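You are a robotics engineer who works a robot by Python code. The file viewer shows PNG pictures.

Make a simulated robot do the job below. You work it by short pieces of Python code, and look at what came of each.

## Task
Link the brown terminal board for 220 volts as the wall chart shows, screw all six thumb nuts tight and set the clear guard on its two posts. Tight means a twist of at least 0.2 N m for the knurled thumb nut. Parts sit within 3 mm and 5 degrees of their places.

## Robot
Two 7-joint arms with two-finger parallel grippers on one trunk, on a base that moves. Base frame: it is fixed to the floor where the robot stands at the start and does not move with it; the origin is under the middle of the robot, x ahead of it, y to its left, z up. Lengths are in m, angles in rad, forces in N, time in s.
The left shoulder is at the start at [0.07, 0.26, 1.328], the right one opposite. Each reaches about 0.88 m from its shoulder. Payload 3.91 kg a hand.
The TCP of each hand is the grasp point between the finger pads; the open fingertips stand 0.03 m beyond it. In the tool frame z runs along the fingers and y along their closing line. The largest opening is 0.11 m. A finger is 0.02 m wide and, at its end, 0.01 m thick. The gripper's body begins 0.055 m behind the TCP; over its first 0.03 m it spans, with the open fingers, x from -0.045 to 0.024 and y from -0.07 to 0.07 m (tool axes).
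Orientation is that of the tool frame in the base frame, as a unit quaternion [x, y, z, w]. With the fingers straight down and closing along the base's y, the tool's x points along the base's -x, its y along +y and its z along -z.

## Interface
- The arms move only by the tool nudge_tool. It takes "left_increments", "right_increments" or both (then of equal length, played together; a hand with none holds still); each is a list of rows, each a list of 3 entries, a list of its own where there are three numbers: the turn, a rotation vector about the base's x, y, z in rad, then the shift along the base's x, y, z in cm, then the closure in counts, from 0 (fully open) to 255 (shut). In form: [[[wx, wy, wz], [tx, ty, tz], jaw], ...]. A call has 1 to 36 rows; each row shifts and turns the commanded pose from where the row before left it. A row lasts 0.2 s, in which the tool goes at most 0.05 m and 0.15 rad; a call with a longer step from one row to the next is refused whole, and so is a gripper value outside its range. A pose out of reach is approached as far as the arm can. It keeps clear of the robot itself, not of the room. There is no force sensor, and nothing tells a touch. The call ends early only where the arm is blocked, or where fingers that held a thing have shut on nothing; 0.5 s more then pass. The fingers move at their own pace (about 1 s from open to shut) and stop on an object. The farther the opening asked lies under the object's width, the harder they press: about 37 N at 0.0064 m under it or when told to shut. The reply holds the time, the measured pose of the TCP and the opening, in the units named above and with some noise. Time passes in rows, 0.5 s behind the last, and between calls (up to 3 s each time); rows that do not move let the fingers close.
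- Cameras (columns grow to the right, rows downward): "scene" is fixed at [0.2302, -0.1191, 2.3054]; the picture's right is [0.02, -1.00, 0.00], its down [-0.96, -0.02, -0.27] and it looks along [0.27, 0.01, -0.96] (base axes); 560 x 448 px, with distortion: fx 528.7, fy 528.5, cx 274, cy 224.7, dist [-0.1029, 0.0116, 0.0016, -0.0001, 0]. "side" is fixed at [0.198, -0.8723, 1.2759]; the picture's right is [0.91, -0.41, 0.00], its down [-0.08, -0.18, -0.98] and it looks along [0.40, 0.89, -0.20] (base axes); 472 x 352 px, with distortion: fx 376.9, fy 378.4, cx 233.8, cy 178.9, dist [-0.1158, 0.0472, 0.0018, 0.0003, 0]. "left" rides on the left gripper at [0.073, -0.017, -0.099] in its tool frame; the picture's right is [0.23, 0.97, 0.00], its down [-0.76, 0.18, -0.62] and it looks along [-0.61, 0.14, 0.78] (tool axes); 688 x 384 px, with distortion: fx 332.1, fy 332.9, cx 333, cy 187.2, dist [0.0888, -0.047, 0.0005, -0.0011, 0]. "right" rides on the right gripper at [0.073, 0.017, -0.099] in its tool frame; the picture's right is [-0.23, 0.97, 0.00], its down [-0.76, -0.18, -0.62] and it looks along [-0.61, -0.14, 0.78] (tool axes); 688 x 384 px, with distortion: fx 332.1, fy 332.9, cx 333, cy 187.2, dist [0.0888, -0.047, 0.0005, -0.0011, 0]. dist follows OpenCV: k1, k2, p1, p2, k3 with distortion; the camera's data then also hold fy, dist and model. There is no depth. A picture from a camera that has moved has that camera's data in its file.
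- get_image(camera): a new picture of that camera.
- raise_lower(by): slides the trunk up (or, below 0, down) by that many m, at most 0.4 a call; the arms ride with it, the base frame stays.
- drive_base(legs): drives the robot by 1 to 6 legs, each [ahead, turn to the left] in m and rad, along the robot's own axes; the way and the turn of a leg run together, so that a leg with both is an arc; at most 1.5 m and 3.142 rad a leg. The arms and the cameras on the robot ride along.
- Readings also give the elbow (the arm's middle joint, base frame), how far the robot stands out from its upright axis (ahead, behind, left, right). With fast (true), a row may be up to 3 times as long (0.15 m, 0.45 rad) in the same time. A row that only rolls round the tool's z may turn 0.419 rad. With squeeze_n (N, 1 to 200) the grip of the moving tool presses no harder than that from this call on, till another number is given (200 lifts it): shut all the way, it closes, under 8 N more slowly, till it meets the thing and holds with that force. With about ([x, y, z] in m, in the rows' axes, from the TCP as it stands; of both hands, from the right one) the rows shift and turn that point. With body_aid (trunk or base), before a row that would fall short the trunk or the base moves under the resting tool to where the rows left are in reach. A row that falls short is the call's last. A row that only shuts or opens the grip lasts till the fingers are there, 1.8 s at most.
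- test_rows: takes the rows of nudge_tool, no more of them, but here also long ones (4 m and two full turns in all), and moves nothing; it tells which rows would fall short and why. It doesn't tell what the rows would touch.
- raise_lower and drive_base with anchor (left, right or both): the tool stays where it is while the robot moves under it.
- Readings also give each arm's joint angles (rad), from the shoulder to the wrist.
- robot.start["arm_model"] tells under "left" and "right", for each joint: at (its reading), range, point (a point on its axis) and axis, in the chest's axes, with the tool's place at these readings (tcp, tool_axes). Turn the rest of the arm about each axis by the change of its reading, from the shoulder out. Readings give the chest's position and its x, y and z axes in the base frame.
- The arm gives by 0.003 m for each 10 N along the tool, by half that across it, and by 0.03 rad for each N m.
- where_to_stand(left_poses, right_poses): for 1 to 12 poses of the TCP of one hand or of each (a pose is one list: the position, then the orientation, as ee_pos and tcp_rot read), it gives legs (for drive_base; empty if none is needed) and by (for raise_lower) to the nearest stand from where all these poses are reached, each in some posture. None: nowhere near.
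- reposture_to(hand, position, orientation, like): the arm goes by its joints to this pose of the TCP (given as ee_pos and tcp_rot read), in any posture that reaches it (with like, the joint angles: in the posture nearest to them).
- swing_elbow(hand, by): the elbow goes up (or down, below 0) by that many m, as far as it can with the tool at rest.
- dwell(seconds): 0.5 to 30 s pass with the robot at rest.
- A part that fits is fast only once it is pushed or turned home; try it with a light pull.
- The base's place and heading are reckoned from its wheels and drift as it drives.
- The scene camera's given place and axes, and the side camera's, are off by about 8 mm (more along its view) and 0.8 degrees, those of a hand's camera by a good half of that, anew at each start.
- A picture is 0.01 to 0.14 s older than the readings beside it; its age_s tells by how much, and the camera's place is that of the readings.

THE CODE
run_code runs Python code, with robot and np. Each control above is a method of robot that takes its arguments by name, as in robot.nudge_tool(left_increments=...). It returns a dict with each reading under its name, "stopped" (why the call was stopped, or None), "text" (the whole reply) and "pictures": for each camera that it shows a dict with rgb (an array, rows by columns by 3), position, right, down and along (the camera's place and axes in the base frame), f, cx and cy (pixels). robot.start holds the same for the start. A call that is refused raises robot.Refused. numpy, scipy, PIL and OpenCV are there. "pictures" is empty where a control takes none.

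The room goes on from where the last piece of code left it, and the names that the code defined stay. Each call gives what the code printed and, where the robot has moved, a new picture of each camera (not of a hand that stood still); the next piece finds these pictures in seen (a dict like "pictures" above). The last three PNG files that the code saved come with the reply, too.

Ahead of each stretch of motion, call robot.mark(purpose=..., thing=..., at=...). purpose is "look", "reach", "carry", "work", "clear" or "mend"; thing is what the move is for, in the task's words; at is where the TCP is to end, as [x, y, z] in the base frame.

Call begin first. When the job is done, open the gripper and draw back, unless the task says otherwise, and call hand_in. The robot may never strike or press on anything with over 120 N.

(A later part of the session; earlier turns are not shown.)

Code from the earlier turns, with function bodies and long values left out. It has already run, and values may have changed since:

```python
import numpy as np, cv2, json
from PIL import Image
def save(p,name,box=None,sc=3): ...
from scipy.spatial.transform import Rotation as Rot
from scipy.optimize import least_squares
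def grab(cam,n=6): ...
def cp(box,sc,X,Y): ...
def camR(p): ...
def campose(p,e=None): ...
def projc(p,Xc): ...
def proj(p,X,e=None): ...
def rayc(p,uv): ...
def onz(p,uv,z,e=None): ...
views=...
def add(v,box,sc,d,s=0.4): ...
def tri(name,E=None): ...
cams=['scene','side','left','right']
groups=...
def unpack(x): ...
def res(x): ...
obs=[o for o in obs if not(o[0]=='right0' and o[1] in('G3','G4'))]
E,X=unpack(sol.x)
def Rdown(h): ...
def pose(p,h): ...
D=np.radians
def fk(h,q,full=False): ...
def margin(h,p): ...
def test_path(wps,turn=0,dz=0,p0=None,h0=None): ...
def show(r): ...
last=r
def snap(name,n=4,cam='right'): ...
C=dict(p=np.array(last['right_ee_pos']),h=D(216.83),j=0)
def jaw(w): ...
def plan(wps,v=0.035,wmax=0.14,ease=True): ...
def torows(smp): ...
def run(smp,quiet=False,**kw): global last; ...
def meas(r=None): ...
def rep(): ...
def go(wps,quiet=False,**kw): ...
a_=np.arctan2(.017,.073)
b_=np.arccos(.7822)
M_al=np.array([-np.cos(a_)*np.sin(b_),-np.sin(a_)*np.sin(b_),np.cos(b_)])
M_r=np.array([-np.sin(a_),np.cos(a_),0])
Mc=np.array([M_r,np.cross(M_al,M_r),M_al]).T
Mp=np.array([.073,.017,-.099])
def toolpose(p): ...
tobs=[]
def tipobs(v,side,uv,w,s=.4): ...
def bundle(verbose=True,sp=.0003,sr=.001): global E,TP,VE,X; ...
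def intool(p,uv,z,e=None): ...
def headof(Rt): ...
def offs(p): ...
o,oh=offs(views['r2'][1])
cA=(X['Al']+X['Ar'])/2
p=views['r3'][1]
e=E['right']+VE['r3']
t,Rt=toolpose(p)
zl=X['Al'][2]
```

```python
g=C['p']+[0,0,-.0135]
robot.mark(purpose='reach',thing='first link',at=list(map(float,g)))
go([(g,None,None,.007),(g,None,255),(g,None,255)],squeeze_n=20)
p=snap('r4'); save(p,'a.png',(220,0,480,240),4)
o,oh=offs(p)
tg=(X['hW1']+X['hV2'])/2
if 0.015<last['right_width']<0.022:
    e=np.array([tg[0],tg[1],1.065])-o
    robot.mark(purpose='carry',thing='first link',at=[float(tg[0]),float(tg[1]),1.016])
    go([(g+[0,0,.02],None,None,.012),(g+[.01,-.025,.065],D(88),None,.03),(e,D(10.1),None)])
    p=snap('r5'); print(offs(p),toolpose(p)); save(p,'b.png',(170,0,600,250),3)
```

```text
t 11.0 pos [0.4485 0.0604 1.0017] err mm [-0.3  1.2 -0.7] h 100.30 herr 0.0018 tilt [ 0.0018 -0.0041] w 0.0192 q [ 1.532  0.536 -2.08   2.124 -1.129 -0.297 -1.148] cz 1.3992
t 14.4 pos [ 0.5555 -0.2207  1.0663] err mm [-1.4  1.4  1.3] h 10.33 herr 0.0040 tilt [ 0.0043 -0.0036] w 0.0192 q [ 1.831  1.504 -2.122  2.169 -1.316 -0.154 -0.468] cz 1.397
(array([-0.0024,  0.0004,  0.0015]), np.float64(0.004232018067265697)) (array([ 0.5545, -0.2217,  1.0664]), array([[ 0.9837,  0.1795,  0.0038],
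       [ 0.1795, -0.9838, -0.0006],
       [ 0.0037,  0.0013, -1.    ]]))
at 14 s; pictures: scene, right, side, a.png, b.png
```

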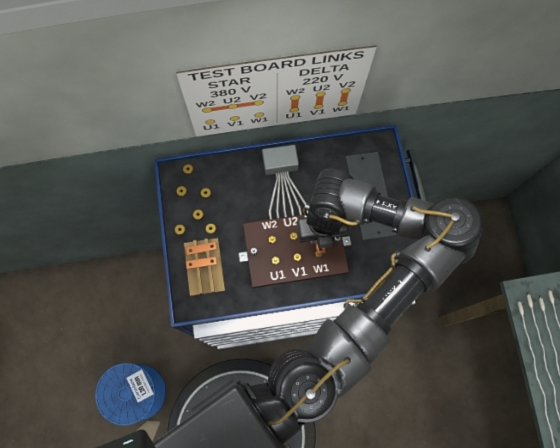

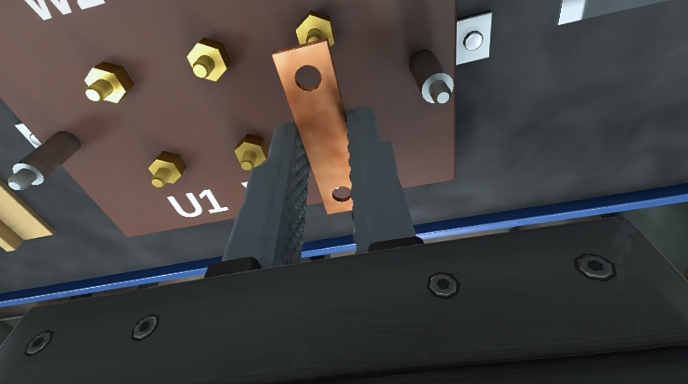

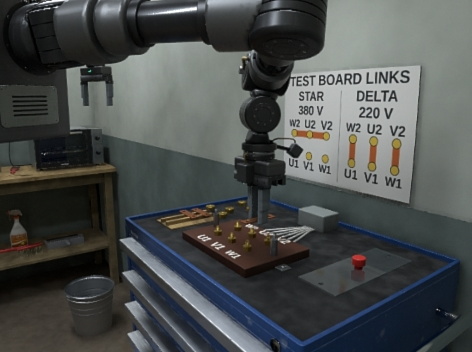

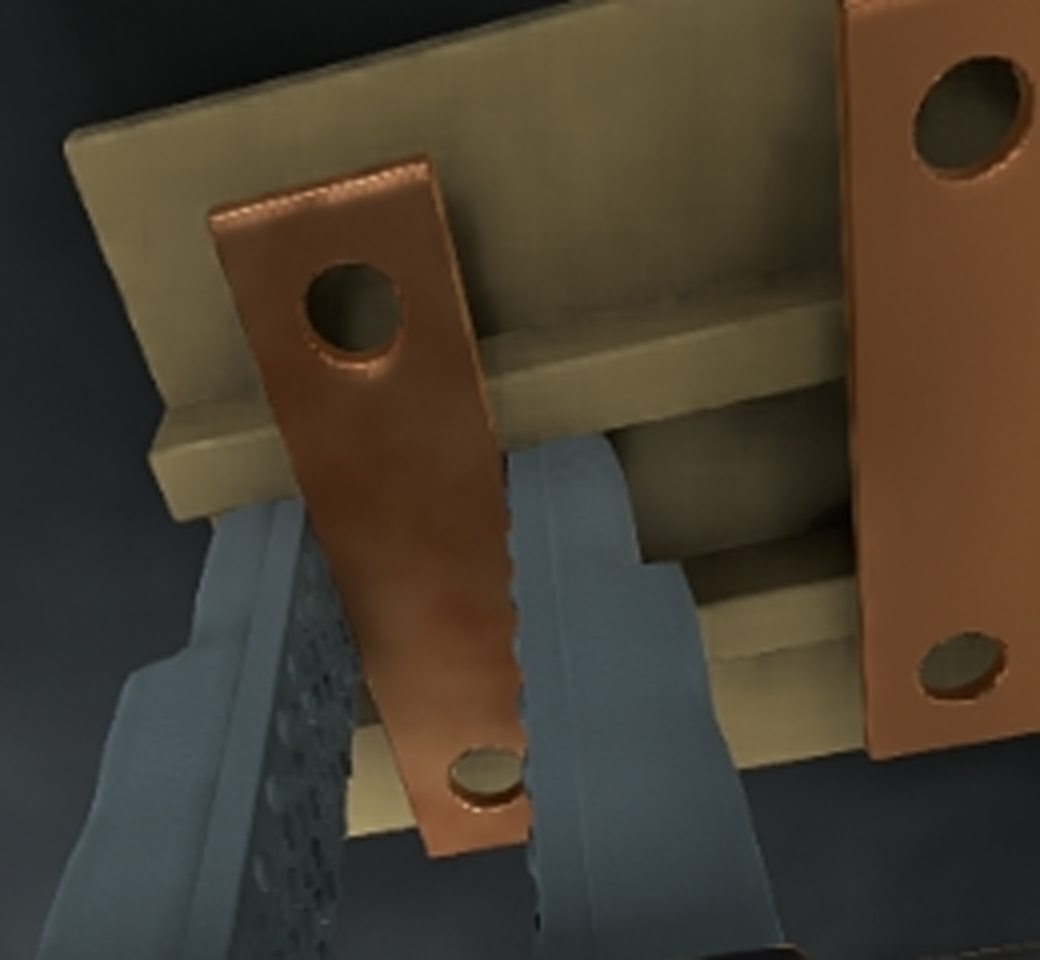

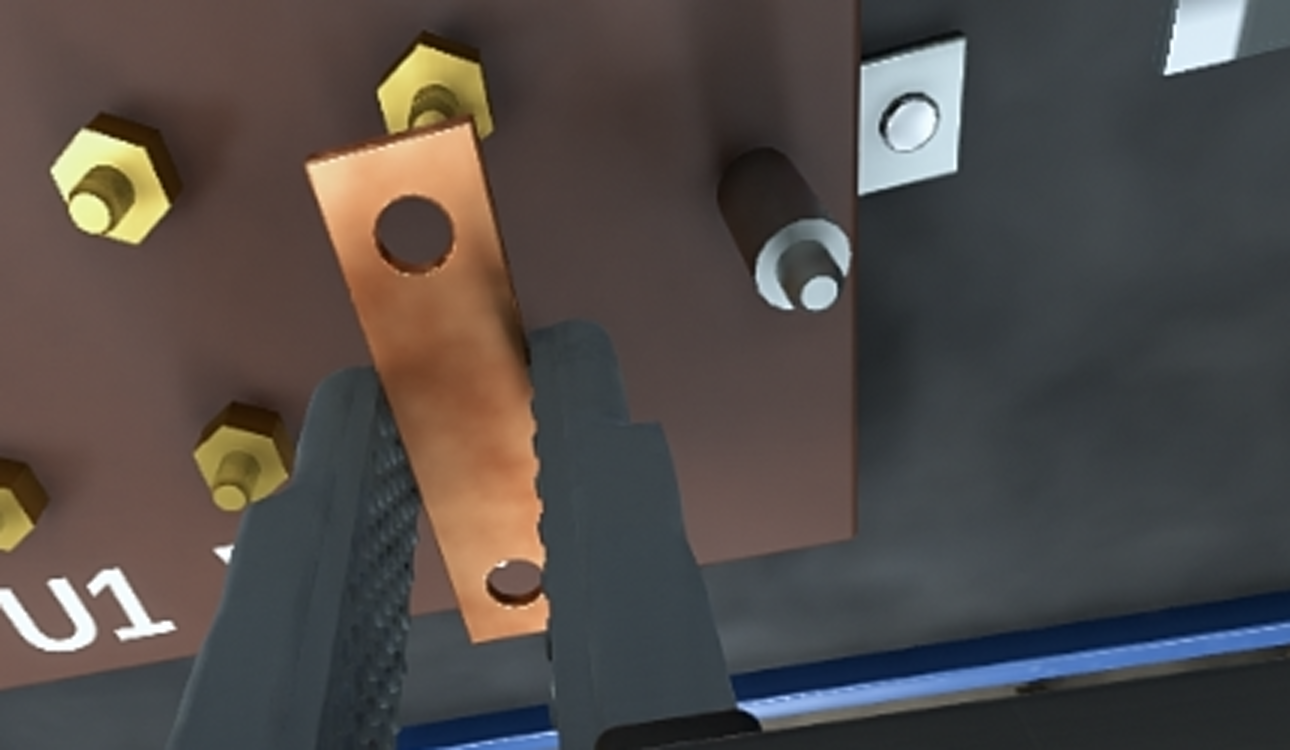

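```python
p=views['r5'][1]
save(p,'a.png',(0,30,190,250),6); save(p,'b.png',(170,0,370,220),6); save(p,'c.png',(390,0,510,190),6)
```

```text
at 14 s; pictures: a.png, b.png, c.png
```

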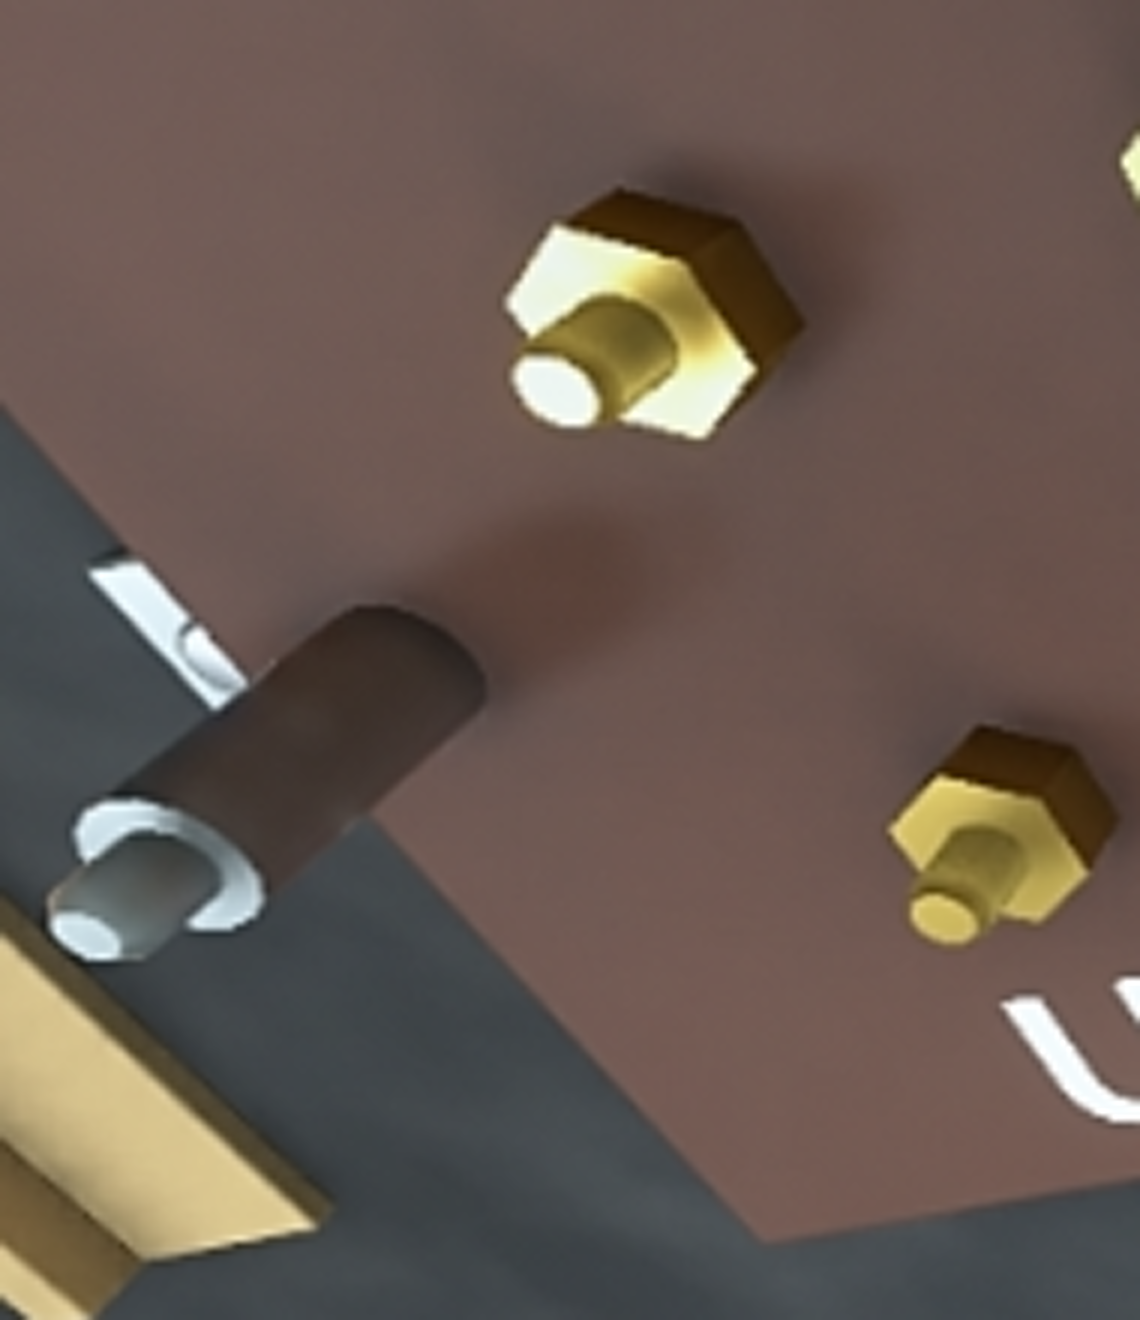

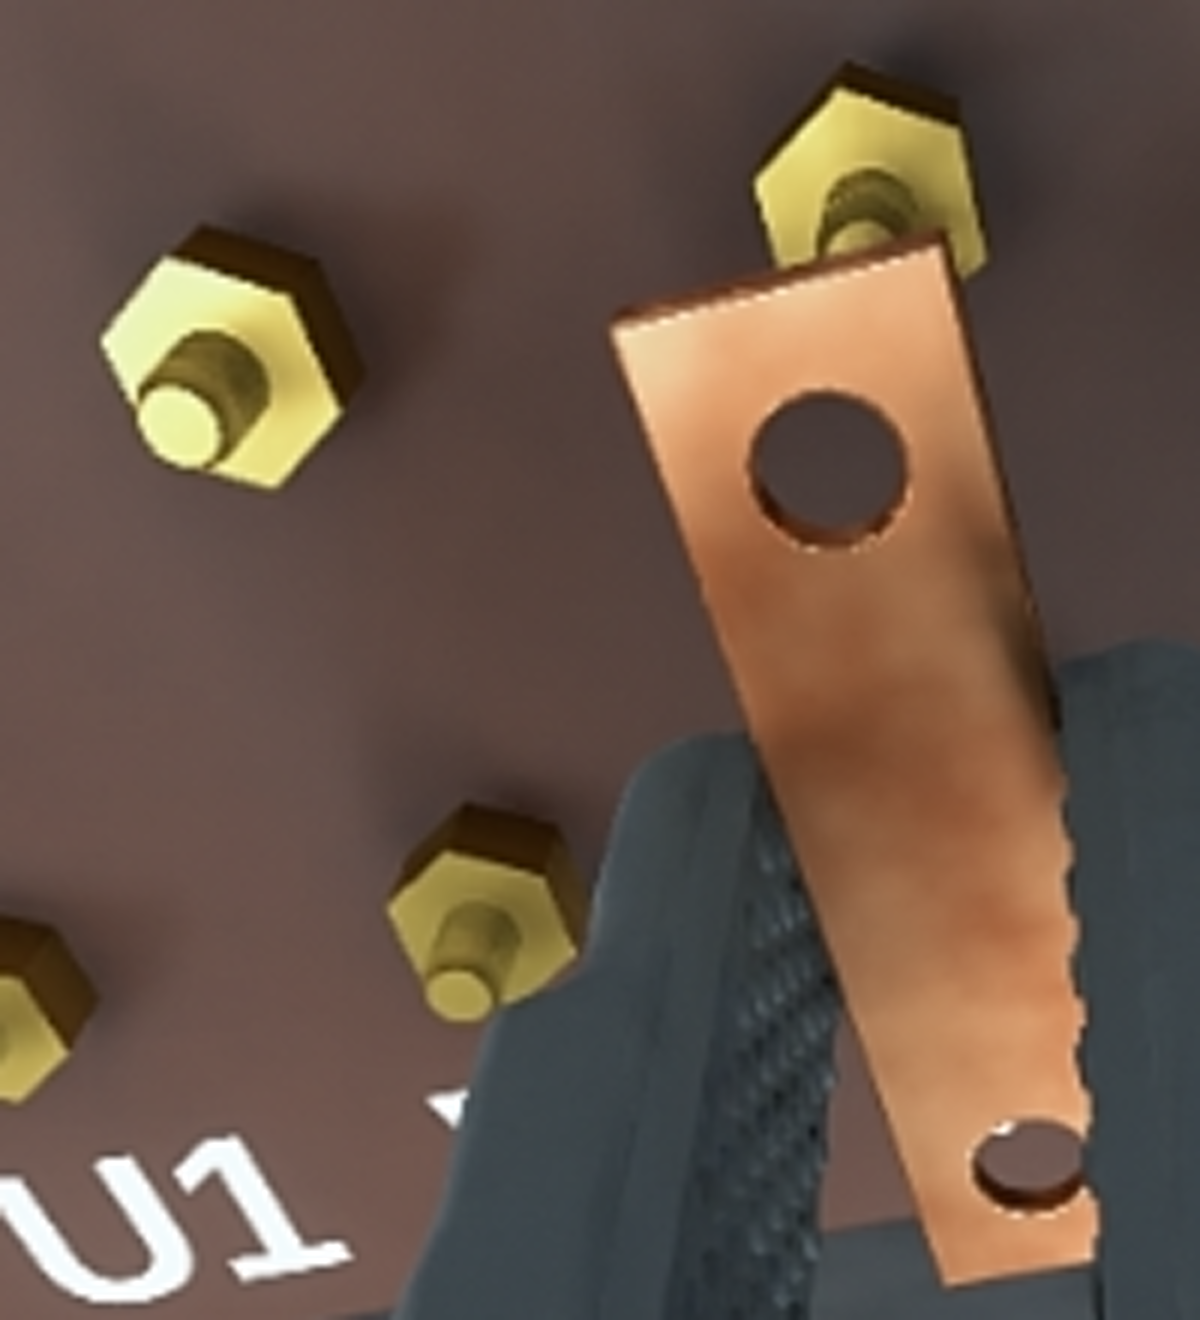

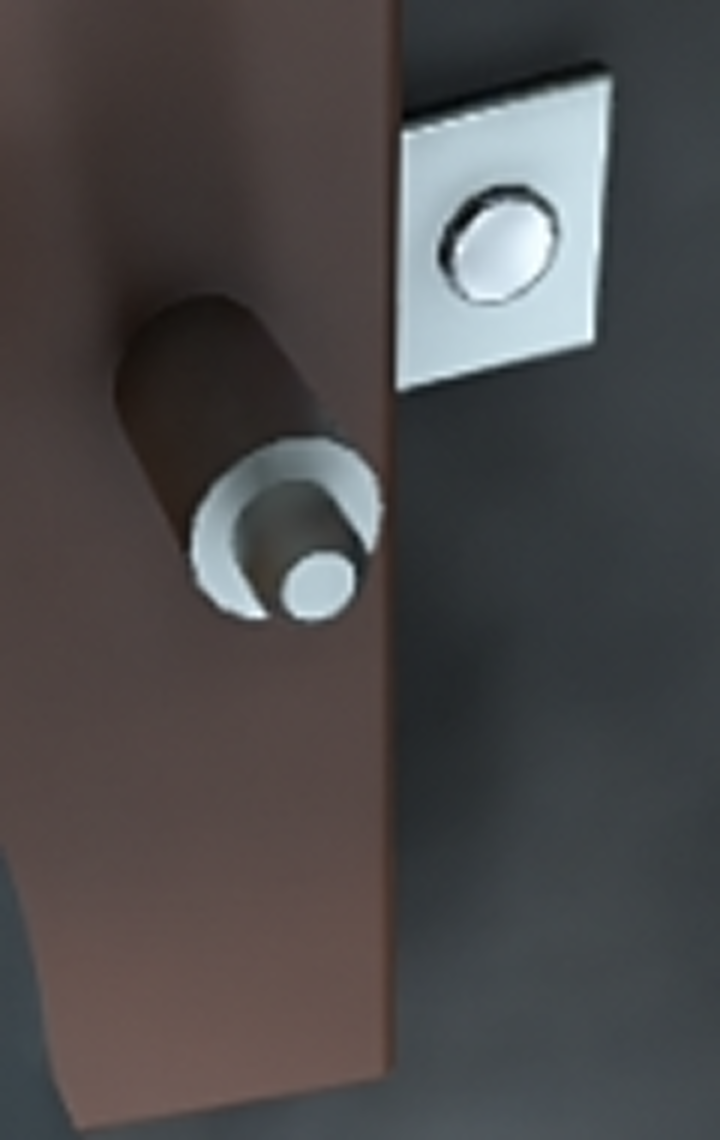

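```python
def dx(a,b,c,d):
    h=lambda p:np.r_[p,1.]; x=np.cross(np.cross(h(a),h(b)),np.cross(h(c),h(d))); return tuple(x[:2]/x[2])
add('r4',(220,0),4,dict(Bl=(974,119),Br=(962,667),RNL=(65,144)),.3)
add('r5',(0,30),6,dict(pW2=(555,391),hW2=dx((556,226),(704,439),(506,304),(756,370)),pU1=(944,917),hU1=dx((938,772),(1040,922),(889,830),(1089,872)),pPL=(86,933),sPL=(169,864),BNL=(764,1244)),.25)
add('r5',(170,0),6,dict(pU2=(180,426),hU2=dx((168,259),(276,489),(101,343),(343,411)),pV1=(460,996),hV2=dx((839,88),(900,367),(755,181),(987,264))),.25)
obs=[o for o in obs if not(o[0]=='r5' and o[1]=='hV2')]
add('r5',(170,0),6,dict(hV2=(872,223),hV1=(484,930)),.3)
add('r5',(390,0),6,dict(pPR=(318,585),sPR=(286,529),tR=(502,250),BNR=(387,1075)),.25)
SN=dict(U1=(-.5,1),V1=(-.5,0),W1=(-.5,-1),W2=(.5,1),U2=(.5,0),V2=(.5,-1))
import inspect
def gridres(XX,ni):
    ks=[a+s for a in 'hp' for s in SN]; z=np.array([complex(*XX[ni[k],:2]) for k in ks]); g=np.array([complex(*SN[k[1:]]) for k in ks])
    c=z.mean(); a=(np.conj(g)*(z-c)).sum()/(abs(g)**2).sum(); d=z-c-a*g
    zp=np.array([complex(*XX[ni[k],:2]) for k in ['sPL','pPL','sPR','pPR']]); gp=np.array([1j,1j,-1j,-1j])*a/abs(a); b=(np.conj(gp)*(zp-c)).real.mean(); d=np.r_[d,zp-c-b*gp]
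    return np.r_[d.real,d.imag],(c,abs(a),np.degrees(np.angle(a)),b)
def bundle(verbose=True,sp=.0003,sr=.001):
    global E,X,VE,TP,GR
    names=sorted({o[1] for o in obs}); hv=sorted({o[0] for o in obs if views[o[0]][0] in('left','right')})
    ni={n:i for i,n in enumerate(names)}; n0=24+6*len(hv)+3
    byv={v:(np.array([ni[o[1]] for o in obs if o[0]==v]),np.array([o[2] for o in obs if o[0]==v]),np.array([o[3] for o in obs if o[0]==v])) for v in dict.fromkeys(o[0] for o in obs)}
    def un(x): return {c:x[6*i:6*i+6] for i,c in enumerate(cams)},{v:x[24+6*i:30+6*i] for i,v in enumerate(hv)},x[n0-3:n0],x[n0:].reshape(-1,3)
    def rs(x):
        E,VE,TP,XX=un(x); r=[]
        for v,(ii,uv,s) in byv.items():
            c,p=views[v]; r.append(((proj(p,XX[ii],E[c]+VE.get(v,0))-uv)/s[:,None]).ravel())
        for v,side,uv,w,s in tobs:
            p=views[v][1]; t,Rt=toolpose(p); r.append((proj(p,t+Rt@np.array([TP[0],side*(w/2+TP[1]),TP[2]]),E['right'])-uv)/s)
        r.append((TP-[.0095,0,.03])/[.002,.001,.001])
        for c in cams:
            f=1 if c in('scene','side') else .55
            r.append(E[c]/(np.array([.005,.005,.008,.008,.008,.008])*f))
        for v in hv: r.append(VE[v]/(np.array([.002]*3+[.003]*3) if v in('left0','right0') else np.array([sp]*3+[sr]*3)))
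        for g in groups:
            z=np.array([XX[ni[k],2] for k in g if k in ni]); r.append((z-z.mean())/.00005)
        r.append(gridres(XX,ni)[0]/.00005)
        return np.concatenate(r)
    x0=np.r_[np.concatenate([E[c] for c in cams]),np.concatenate([VE.get(v,np.zeros(6)) for v in hv]),TP,np.concatenate([X[n] if n in X else tri(n,E) for n in names])]
    sol=least_squares(rs,x0,loss='soft_l1',f_scale=2,x_scale=.001,max_nfev=30)
    E,VE,TP,XX=un(sol.x); X={n:XX[i] for i,n in enumerate(names)}; GR=gridres(XX,ni)[1]
    sd=np.sqrt(np.abs(np.diag(np.linalg.pinv(sol.jac.T@sol.jac))))
    if verbose:
        print('E right',E['right'],'sd',sd[18:24],'TP',TP,'grid',GR)
        for v,(ii,uv,s) in byv.items():
            c,p=views[v]; d=proj(p,XX[ii],E[c]+VE.get(v,0))-uv
            print(v,'rms %.2f'%np.sqrt((d**2).mean()),np.round(VE.get(v,np.zeros(1))*1e3,1),[(names[i],np.round(e,1)) for i,e in zip(ii,d) if np.linalg.norm(e)>1])
bundle()
for k in ['Al','Bl','N6','BFL','hW1','hV2','pW1','pV2','sPR','pPR','RNR','G3','K']: print(k,X[k])
p=views['r5'][1]
uv=[cp((170,0),6,829,470),cp((170,0),6,1033,1167)]
t4,R4=toolpose(views['r4'][1]); print('link depth in tool',t4[2]-X['Al'][2])
for z in (.023,.024,.025):
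    h=intool(p,uv,z); print(h,np.linalg.norm(h[0]-h[1]))
print('hole dia',intool(p,[cp((170,0),6,749,470),cp((170,0),6,910,468)],.024))
print('stud',onz(p,[cp((170,0),6,821,215),cp((170,0),6,920,215)],X['hV2'][2],E['right']), onz(p,[cp((170,0),6,427,995),cp((170,0),6,494,998)],X['pV2'][2],E['right']))
```

```text
E right [ 0.0027 -0.0005  0.0058 -0.0034 -0.0009  0.0004] sd [0.0003 0.0008 0.0009 0.0014 0.0013 0.0013] TP [0.0097 0.0009 0.0302] grid (np.complex128(0.5445265244603152-0.16712019583451432j), np.float64(0.05576644612808172), np.float64(10.21655533010009), np.float64(0.10668282223809973))
scene0 rms 0.12 [0.] []
side0 rms 0.26 [0.] []
right0 rms 0.21 [-0.1 -1.3  0.8 -2.6  1.7 -1.6] []
left0 rms 0.09 [ 0.5  1.6 -1.1 -1.5 -1.1 -1.2] []
r1 rms 0.28 [-0.1  0.1 -0.2 -0.  -0.5 -0.7] [('pPL', array([-0.1,  1.1]))]
r2 rms 0.18 [-0.  -0.   0.9  0.2 -0.6  0.2] []
r3 rms 0.12 [-0.5  0.3 -0.1 -0.7 -0.2  0.1] []
r4 rms 0.06 [ 0.7 -0.4 -0.4  0.6  0.8  0.1] []
r5 rms 0.17 [-0.   0.   0.1 -0.   0.3  0.1] []
Al [0.4442 0.0865 0.9781]
Bl [0.494  0.1003 0.9781]
N6 [0.5917 0.0541 0.9738]
BFL [ 0.605  -0.0301  0.9785]
hW1 [ 0.527  -0.2269  0.9896]
hV2 [ 0.5818 -0.2171  0.9896]
pW1 [ 0.527  -0.2269  1.001 ]
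pV2 [ 0.5819 -0.2171  1.001 ]
sPR [ 0.5635 -0.2721  1.0135]
pPR [ 0.5634 -0.2721  1.0233]
RNR [0.4311 0.0105 0.9637]
G3 [ 0.5732 -0.345   0.9631]
K [ 0.6975 -0.3673  0.9866]
link depth in tool 0.024344487385361102
[[ 0.0282  0.      0.023 ]
 [-0.0271  0.0005  0.023 ]] 0.05525201550121123
[[ 0.0278 -0.0001  0.024 ]
 [-0.0279  0.0003  0.024 ]] 0.055723756215344034
[[ 0.0275 -0.0003  0.025 ]
 [-0.0287  0.0001  0.025 ]] 0.05619549692947682
hole dia [[ 0.0289 -0.0048  0.024 ]
 [ 0.0269  0.0046  0.024 ]]
stud [[ 0.5826 -0.213   0.9896]
 [ 0.5822 -0.2209  0.9896]] [[ 0.5174 -0.1689  1.001 ]
 [ 0.5167 -0.1752  1.001 ]]
at 14 s; pictures: none, as the robot has not moved
```

```python
def circ(c,r,n=48,R=np.eye(3)):
    a=np.linspace(0,2*np.pi,n); return np.asarray(c)+np.c_[r*np.cos(a),r*np.sin(a),0*a]@R.T
def overlay(p,name,box,sc,curves,e=None):
    im=cv2.resize(p['rgb'][box[1]:box[3],box[0]:box[2]],None,fx=sc,fy=sc,interpolation=cv2.INTER_CUBIC).copy()
    for cv,col in curves:
        uv=(proj(p,cv,E['right'] if e is None else e)-box[:2]+.5)*sc-.5
        for u in uv:
            if np.abs(u).max()<1e4: cv2.circle(im,tuple(np.round(u).astype(int).tolist()),1,col,-1)
    Image.fromarray(im).save(name)
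def studcurves(): return [(circ(X['p'+s],.00315,20),(255,0,0)) for s in SN]+[(circ(X['p'+s],.0025,16),(255,0,0)) for s in('PL','PR')]+[(circ(X['s'+s],.007,24),(0,255,0)) for s in('PL','PR')]
def aim(p,tool_pt,world_pt,head=None):
    """command that brings a tool-fixed point to a world point, from picture p's pose"""
    t,Rt=toolpose(p); dh=0 if head is None else (head-headof(Rt))
    Rn=Rdown(headof(Rt)+dh); off=Rn@np.array(tool_pt); off[:2]+=Rt[:2,2]*tool_pt[2]
    return p['cmd'][0]+(np.array(world_pt)-off-t), p['cmd'][1]+dh
tg=(X['pW1']+X['pV2'])/2
e,h=aim(p,[0,0.0001,.027],tg+[0,0,.003],D(10.1))
go([(e,h,None,.014)])
p=snap('r6'); t,Rt=toolpose(p); print(t,np.degrees(headof(Rt)),(X['pV2']-t)@Rt,(X['pW1']-t)@Rt)
overlay(p,'a.png',(250,20,400,230),6,studcurves()); overlay(p,'b.png',(0,20,560,300),2.5,studcurves())
```

```text
t 15.6 pos [ 0.5555 -0.2224  1.0316] err mm [-1.2 -0.1  2.1] h 9.87 herr 0.0002 tilt [ 0.0042 -0.0016] w 0.0192 q [ 1.726  1.47  -2.168  2.115 -1.178 -0.213 -0.501] cz 1.397
[ 0.5549 -0.2211  1.0311] 9.809119295007212 [0.0272 0.0006 0.0302] [-0.0286  0.001   0.03  ]
at 16 s; pictures: scene, right, side, a.png, b.png
```

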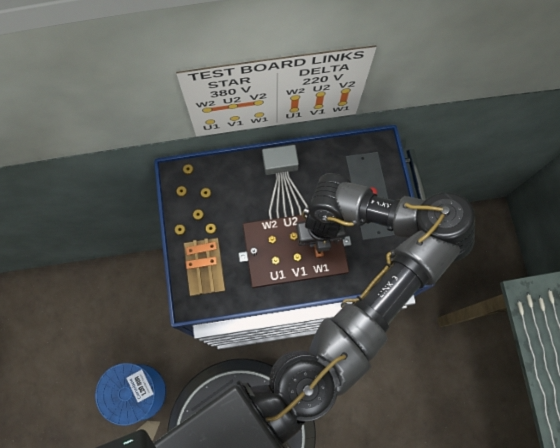

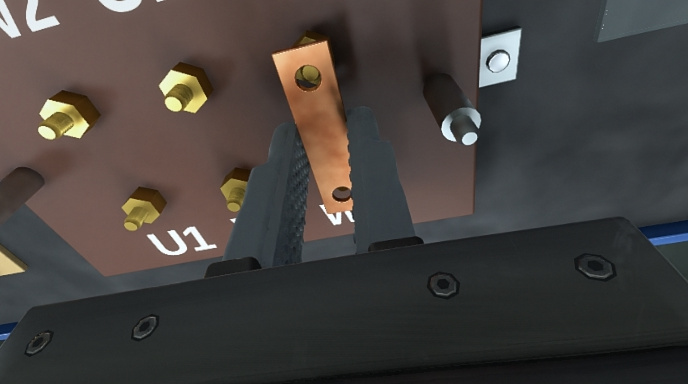

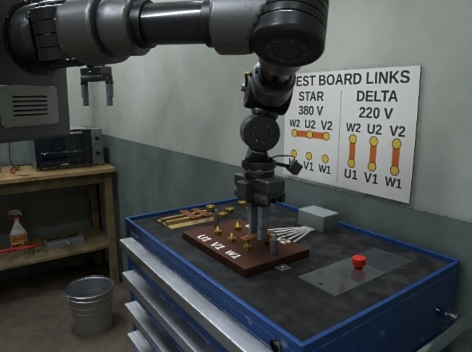

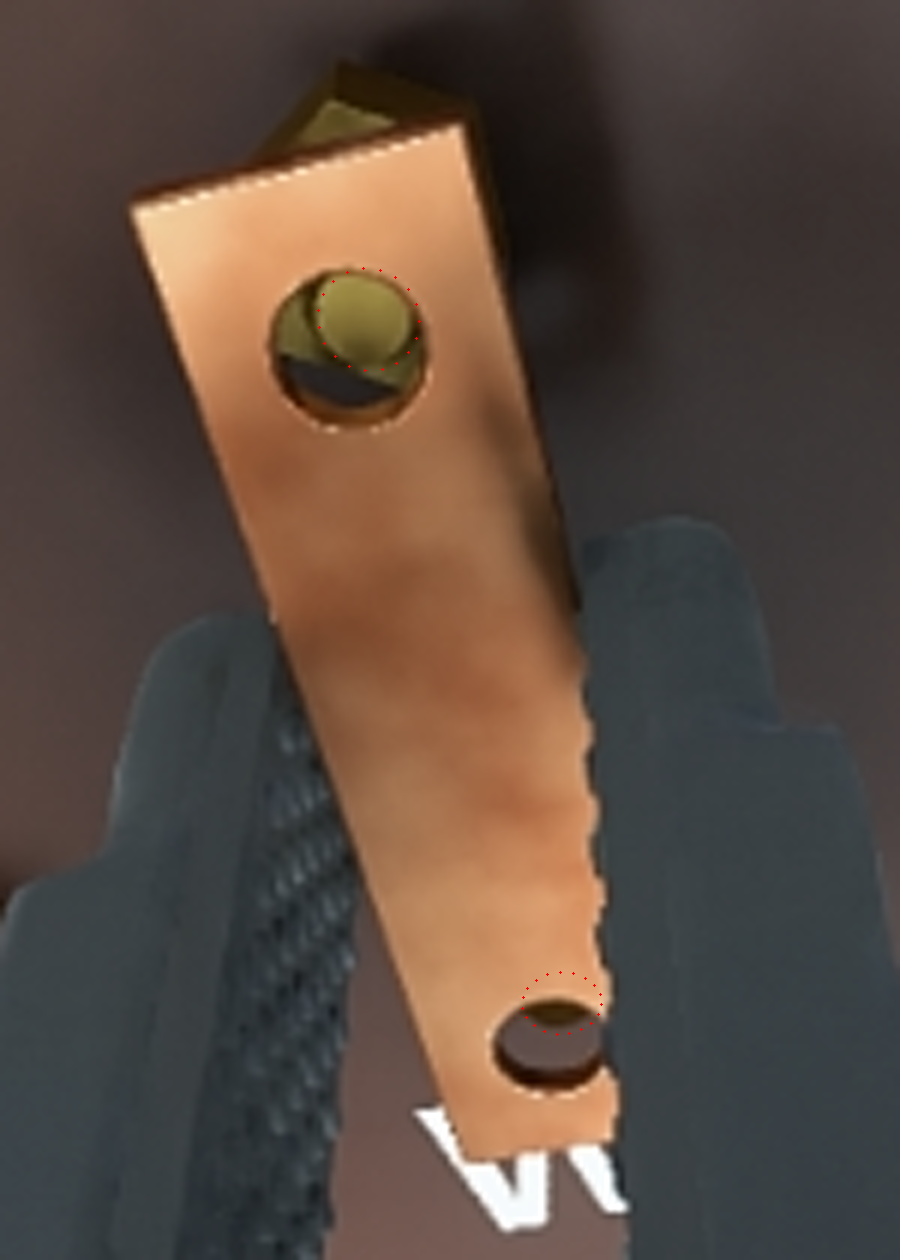

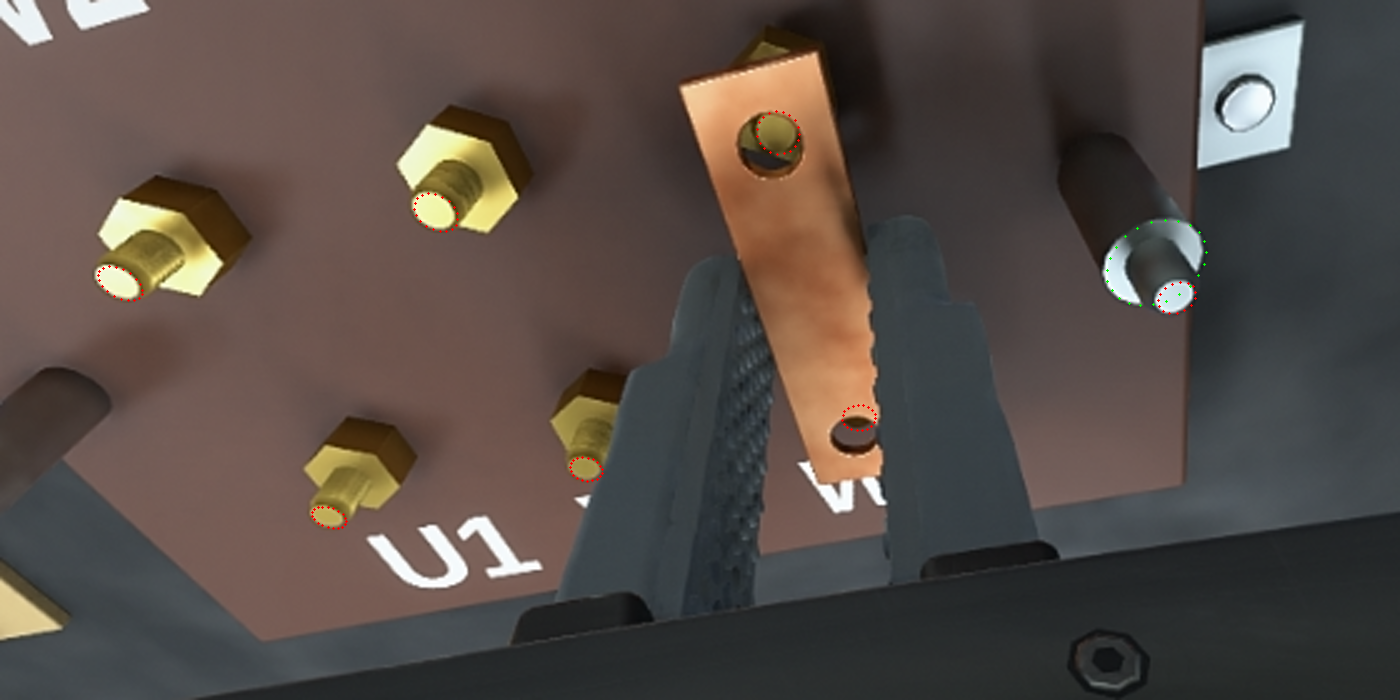

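```python
c0=C['p'].copy()
go([(c0+[-.0005,-.0006,-.002],None,None),(c0+[-.0006,-.0007,-.0145],None,None,.0045)])
p=snap('r7'); t,Rt=toolpose(p); print(t,np.degrees(headof(Rt)),(X['pV2']-t)@Rt,(X['pW1']-t)@Rt)
overlay(p,'a.png',(250,20,400,230),6,studcurves())
```

```text
t 16.6 pos [ 0.5544 -0.2229  1.0168] err mm [-1.7  0.1  1.8] h 9.87 herr 0.0002 tilt [ 0.0022 -0.0018] w 0.0192 q [ 1.682  1.454 -2.185  2.087 -1.119 -0.23  -0.522] cz 1.397
[ 0.5552 -0.2224  1.0166] 9.90433954856294 [ 0.0272 -0.0007  0.0156] [-0.0286 -0.0004  0.0156]
at 17 s; pictures: scene, right, side, a.png
```

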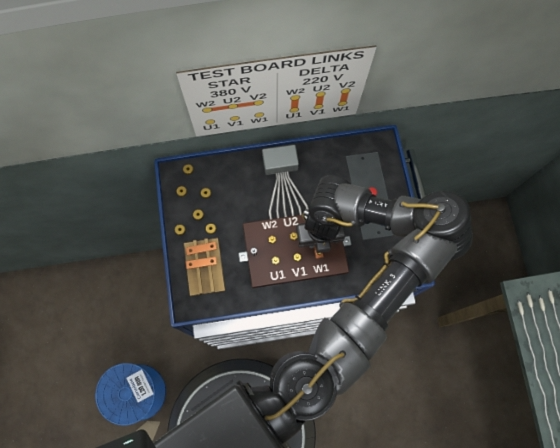

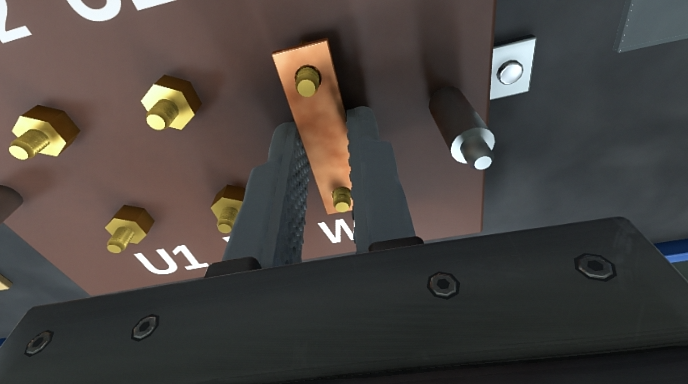

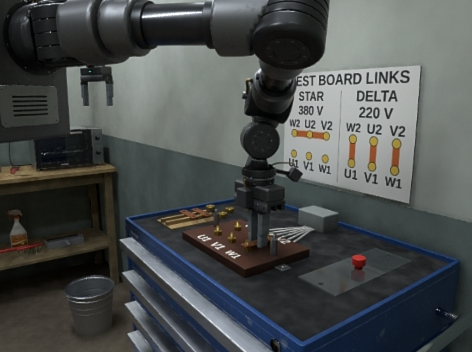

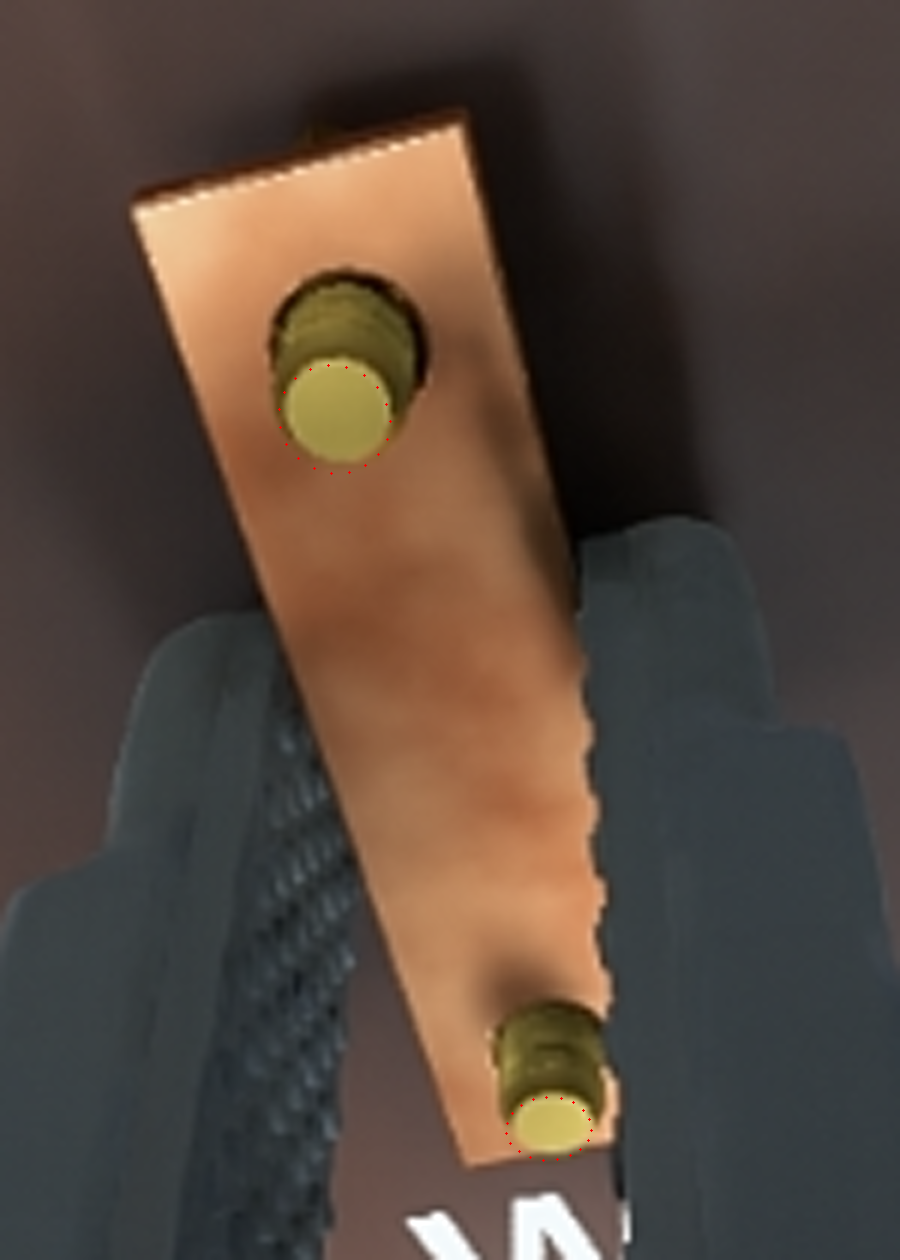

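```python
add('r7',(250,20),6,dict(pV2=(338,410),pW1=(552,1123)),.25)
add('r6',(250,20),6,dict(pV2=(363,318)),.3)
add('r6',(0,20),2.5,dict(pW2=(118,282),pU2=(433.5,210),pU1=(328,516),pV1=(585,467.5),pPR=(1174,297),tR=(1246,104),BNR=(1183,484),BNL=(262,640)),.35)
def rackpt(l,r):
    a=np.array([.4477,.0598]); d=np.array([np.cos(D(10.25)),np.sin(D(10.25))])
    return np.array(dx(a,a+d,X[l][:2],X[r][:2]))
oL,_=offs(views['r3'][1]); oB,_=offs(views['r7'][1])
def leave_to(xy,z,head,w,thing,zend,prev,lift=.045,via=None):
    c=C['p'].copy()
    robot.mark(purpose='clear',thing=prev,at=list(map(float,c+[0,0,lift])))
    go([(c,None,jaw(w)),(c+[0,0,.012],None,None),(c+[0,0,lift],None,None)],quiet=True)
    p=snap('tmp'); save(p,'b.png',(0,0,688,300),2)
    robot.mark(purpose='reach',thing=thing,at=[float(xy[0]),float(xy[1]),zend])
    go([([xy[0],xy[1],z+.035],head,None),([xy[0],xy[1],z],None,None,.018)])
gB=rackpt('Bl','Br'); print(gB)
leave_to(gB-oL[:2],1.0145,D(100.2),.027,'second link',1.002,'first link',lift=.055)
p=snap('r8'); t,Rt=toolpose(p); print(t,np.degrees(headof(Rt)),(X['Bl']-t)@Rt,(X['Br']-t)@Rt,(np.r_[gB,.978]-t)@Rt)
def rackcurves():
    a=np.array([.4477,.0598,.976]); d=np.array([np.cos(D(10.25)),np.sin(D(10.25)),0]); n=np.array([-d[1],d[0],0])
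    return [(circ(X[k],.0048,24),(0,255,0)) for k in['Bl','Br','Cl','Cr']]+[(a+s*.0111*n+np.linspace(-.02,.12,50)[:,None]*d,(255,0,0)) for s in(1,-1)]
overlay(p,'a.png',(220,0,688,240),3,rackcurves())
```

```text
[0.4995 0.0692]
t 21.5 pos [0.5001 0.069  1.016 ] err mm [-0.5  0.4  1.5] h 100.30 herr 0.0018 tilt [-0.0015  0.0013] w 0.0269 q [ 1.552  0.607 -2.009  1.991 -1.159 -0.194 -1.333] cz 1.3974
[0.5001 0.0691 1.0159] 100.33607809295685 [ 0.0317 -0.0004  0.0377] [-0.024  -0.0006  0.0377] [ 0.0002 -0.0005  0.0379]
at 21 s; pictures: scene, right, side, b.png, a.png
```

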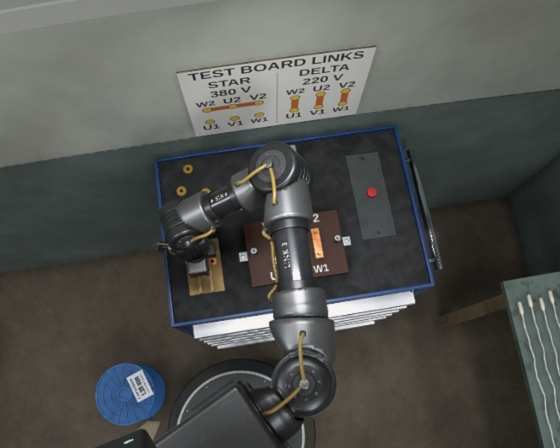

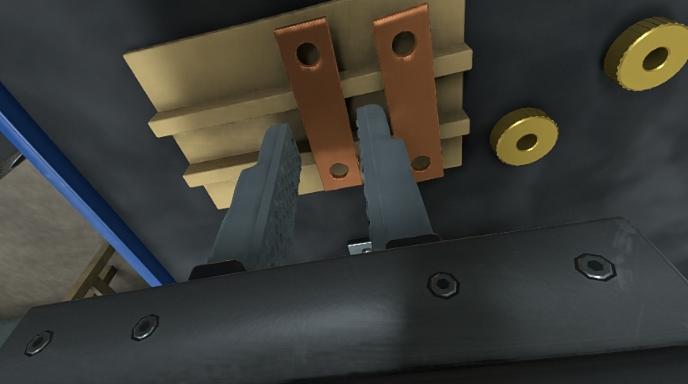

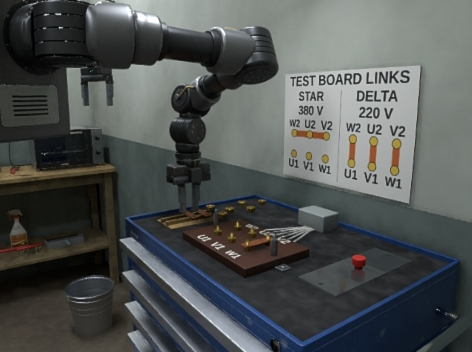

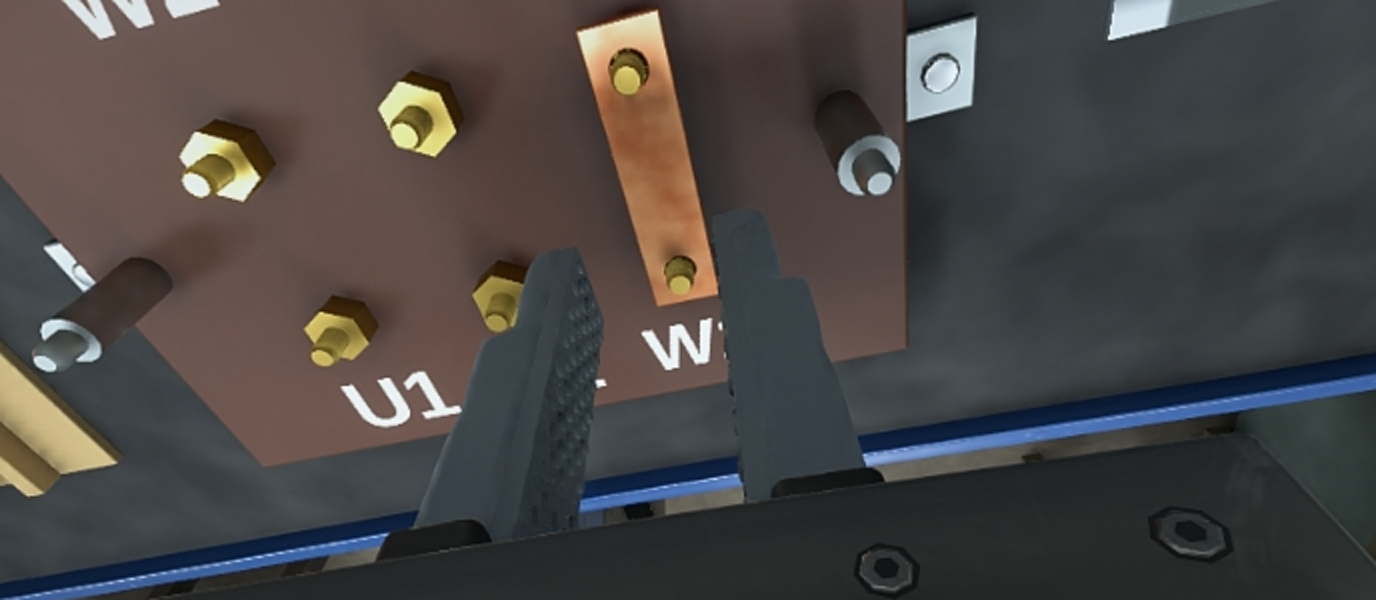

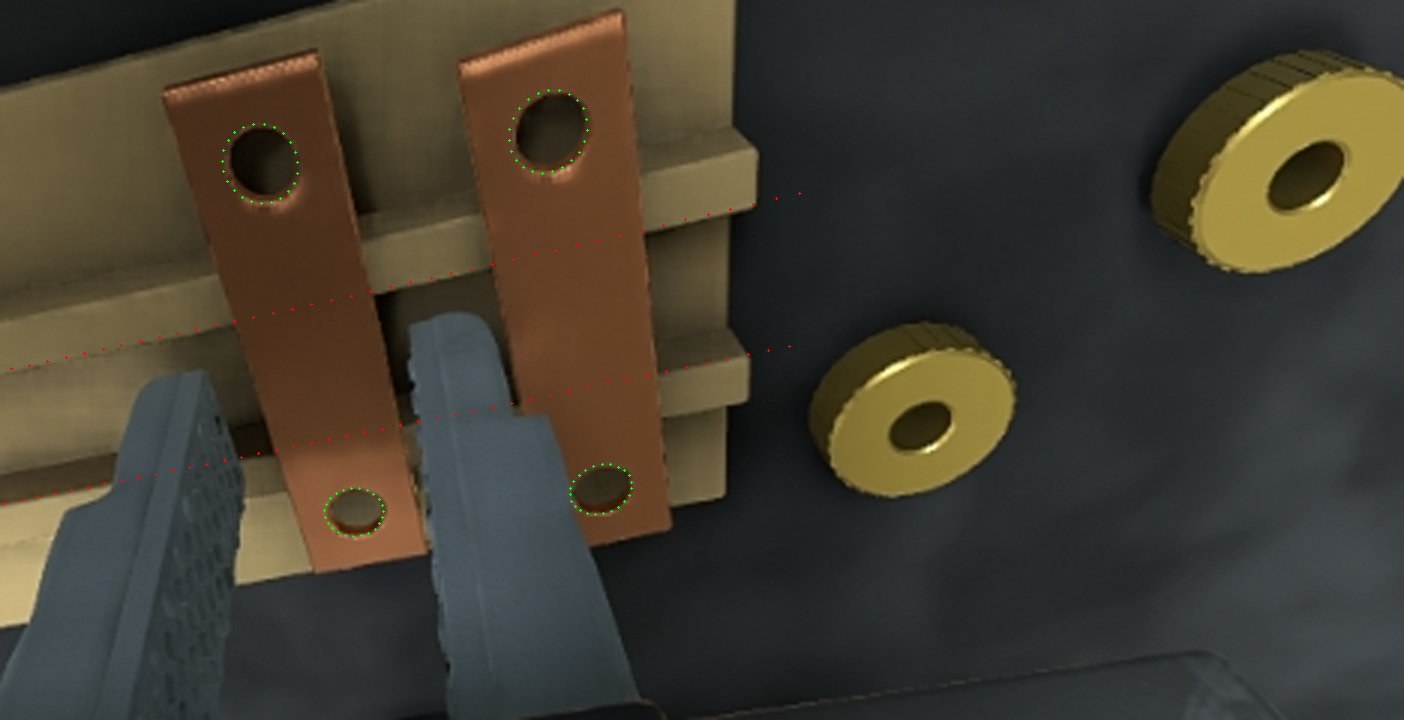

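```python
add('r8',(220,0),3,dict(Bl=(263,165),Br=(356,512),Cl=(551,132),Cr=(602,490),N6=(921,427),N4=(1307,177),RFR=(725,495)),.3)
views['r7b']=views['tmp']
add('r7b',(0,0),2,dict(pW2=(196,184),pU2=(404,135),pV2=(627,80),pU1=(322.5,356),pV1=(497.5,321.5),pW1=(680,285),pPL=(45,361),pPR=(879.5,183),BNL=(266,466),BNR=(907,346)),.4)
def pick_link(p,gxy,thing,s1,s2,xoff,nm):
    g,h=aim(p,[0,0,.0243],np.r_[gxy,X['Al'][2]],D(100.25))
    robot.mark(purpose='reach',thing=thing,at=[float(gxy[0]),float(gxy[1]),1.002])
    go([(g,h,None,.007),(g,None,255),(g,None,255)],squeeze_n=20)
    p=snap(nm+'g')
    assert 0.015<last['right_width']<0.022
    tg=(X['p'+s1]+X['p'+s2])/2-Rdown(D(10.2))@[xoff,0,.027]+[0,0,.004]
    e=tg-oB
    robot.mark(purpose='carry',thing=thing,at=[float(tg[0]),float(tg[1]),1.016])
    go([(g+[0,0,.02],None,None,.012),(g+[.005,-.025,.064],D(88),None,.03),(e+[-.003,.015,.034],D(18),None),(e+[0,0,.014],D(10.1),None),(e,None,None,.008)])
    p=snap(nm); t,Rt=toolpose(p); print(t,np.degrees(headof(Rt)),(X['p'+s2]-t)@Rt,(X['p'+s1]-t)@Rt)
    overlay(p,'a.png',(250,20,400,230),6,studcurves()); overlay(p,'b.png',(0,0,688,300),2,studcurves())
    return p
p=pick_link(views['r8'][1],gB,'second link','V1','U2',.0038,'r9')
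```

```text
t 23.3 pos [0.4993 0.0691 1.0024] err mm [-0.8  0.4  1.3] h 100.30 herr 0.0033 tilt [-0.0031  0.0026] w 0.0192 q [ 1.52   0.602 -2.016  1.965 -1.141 -0.215 -1.353] cz 1.3974
t 27.0 pos [ 0.5415 -0.1683  1.0309] err mm [-0.2  0.1  0.5] h 10.33 herr 0.0040 tilt [ 0.0063 -0.0034] w 0.0192 q [ 1.583  1.325 -2.028  2.18  -1.199 -0.251 -0.298] cz 1.3986
[ 0.5404 -0.1671  1.0302] 10.254372255983212 [0.0318 0.0006 0.0294] [-0.0239  0.0006  0.0292]
at 27 s; pictures: scene, right, side, a.png, b.png
```

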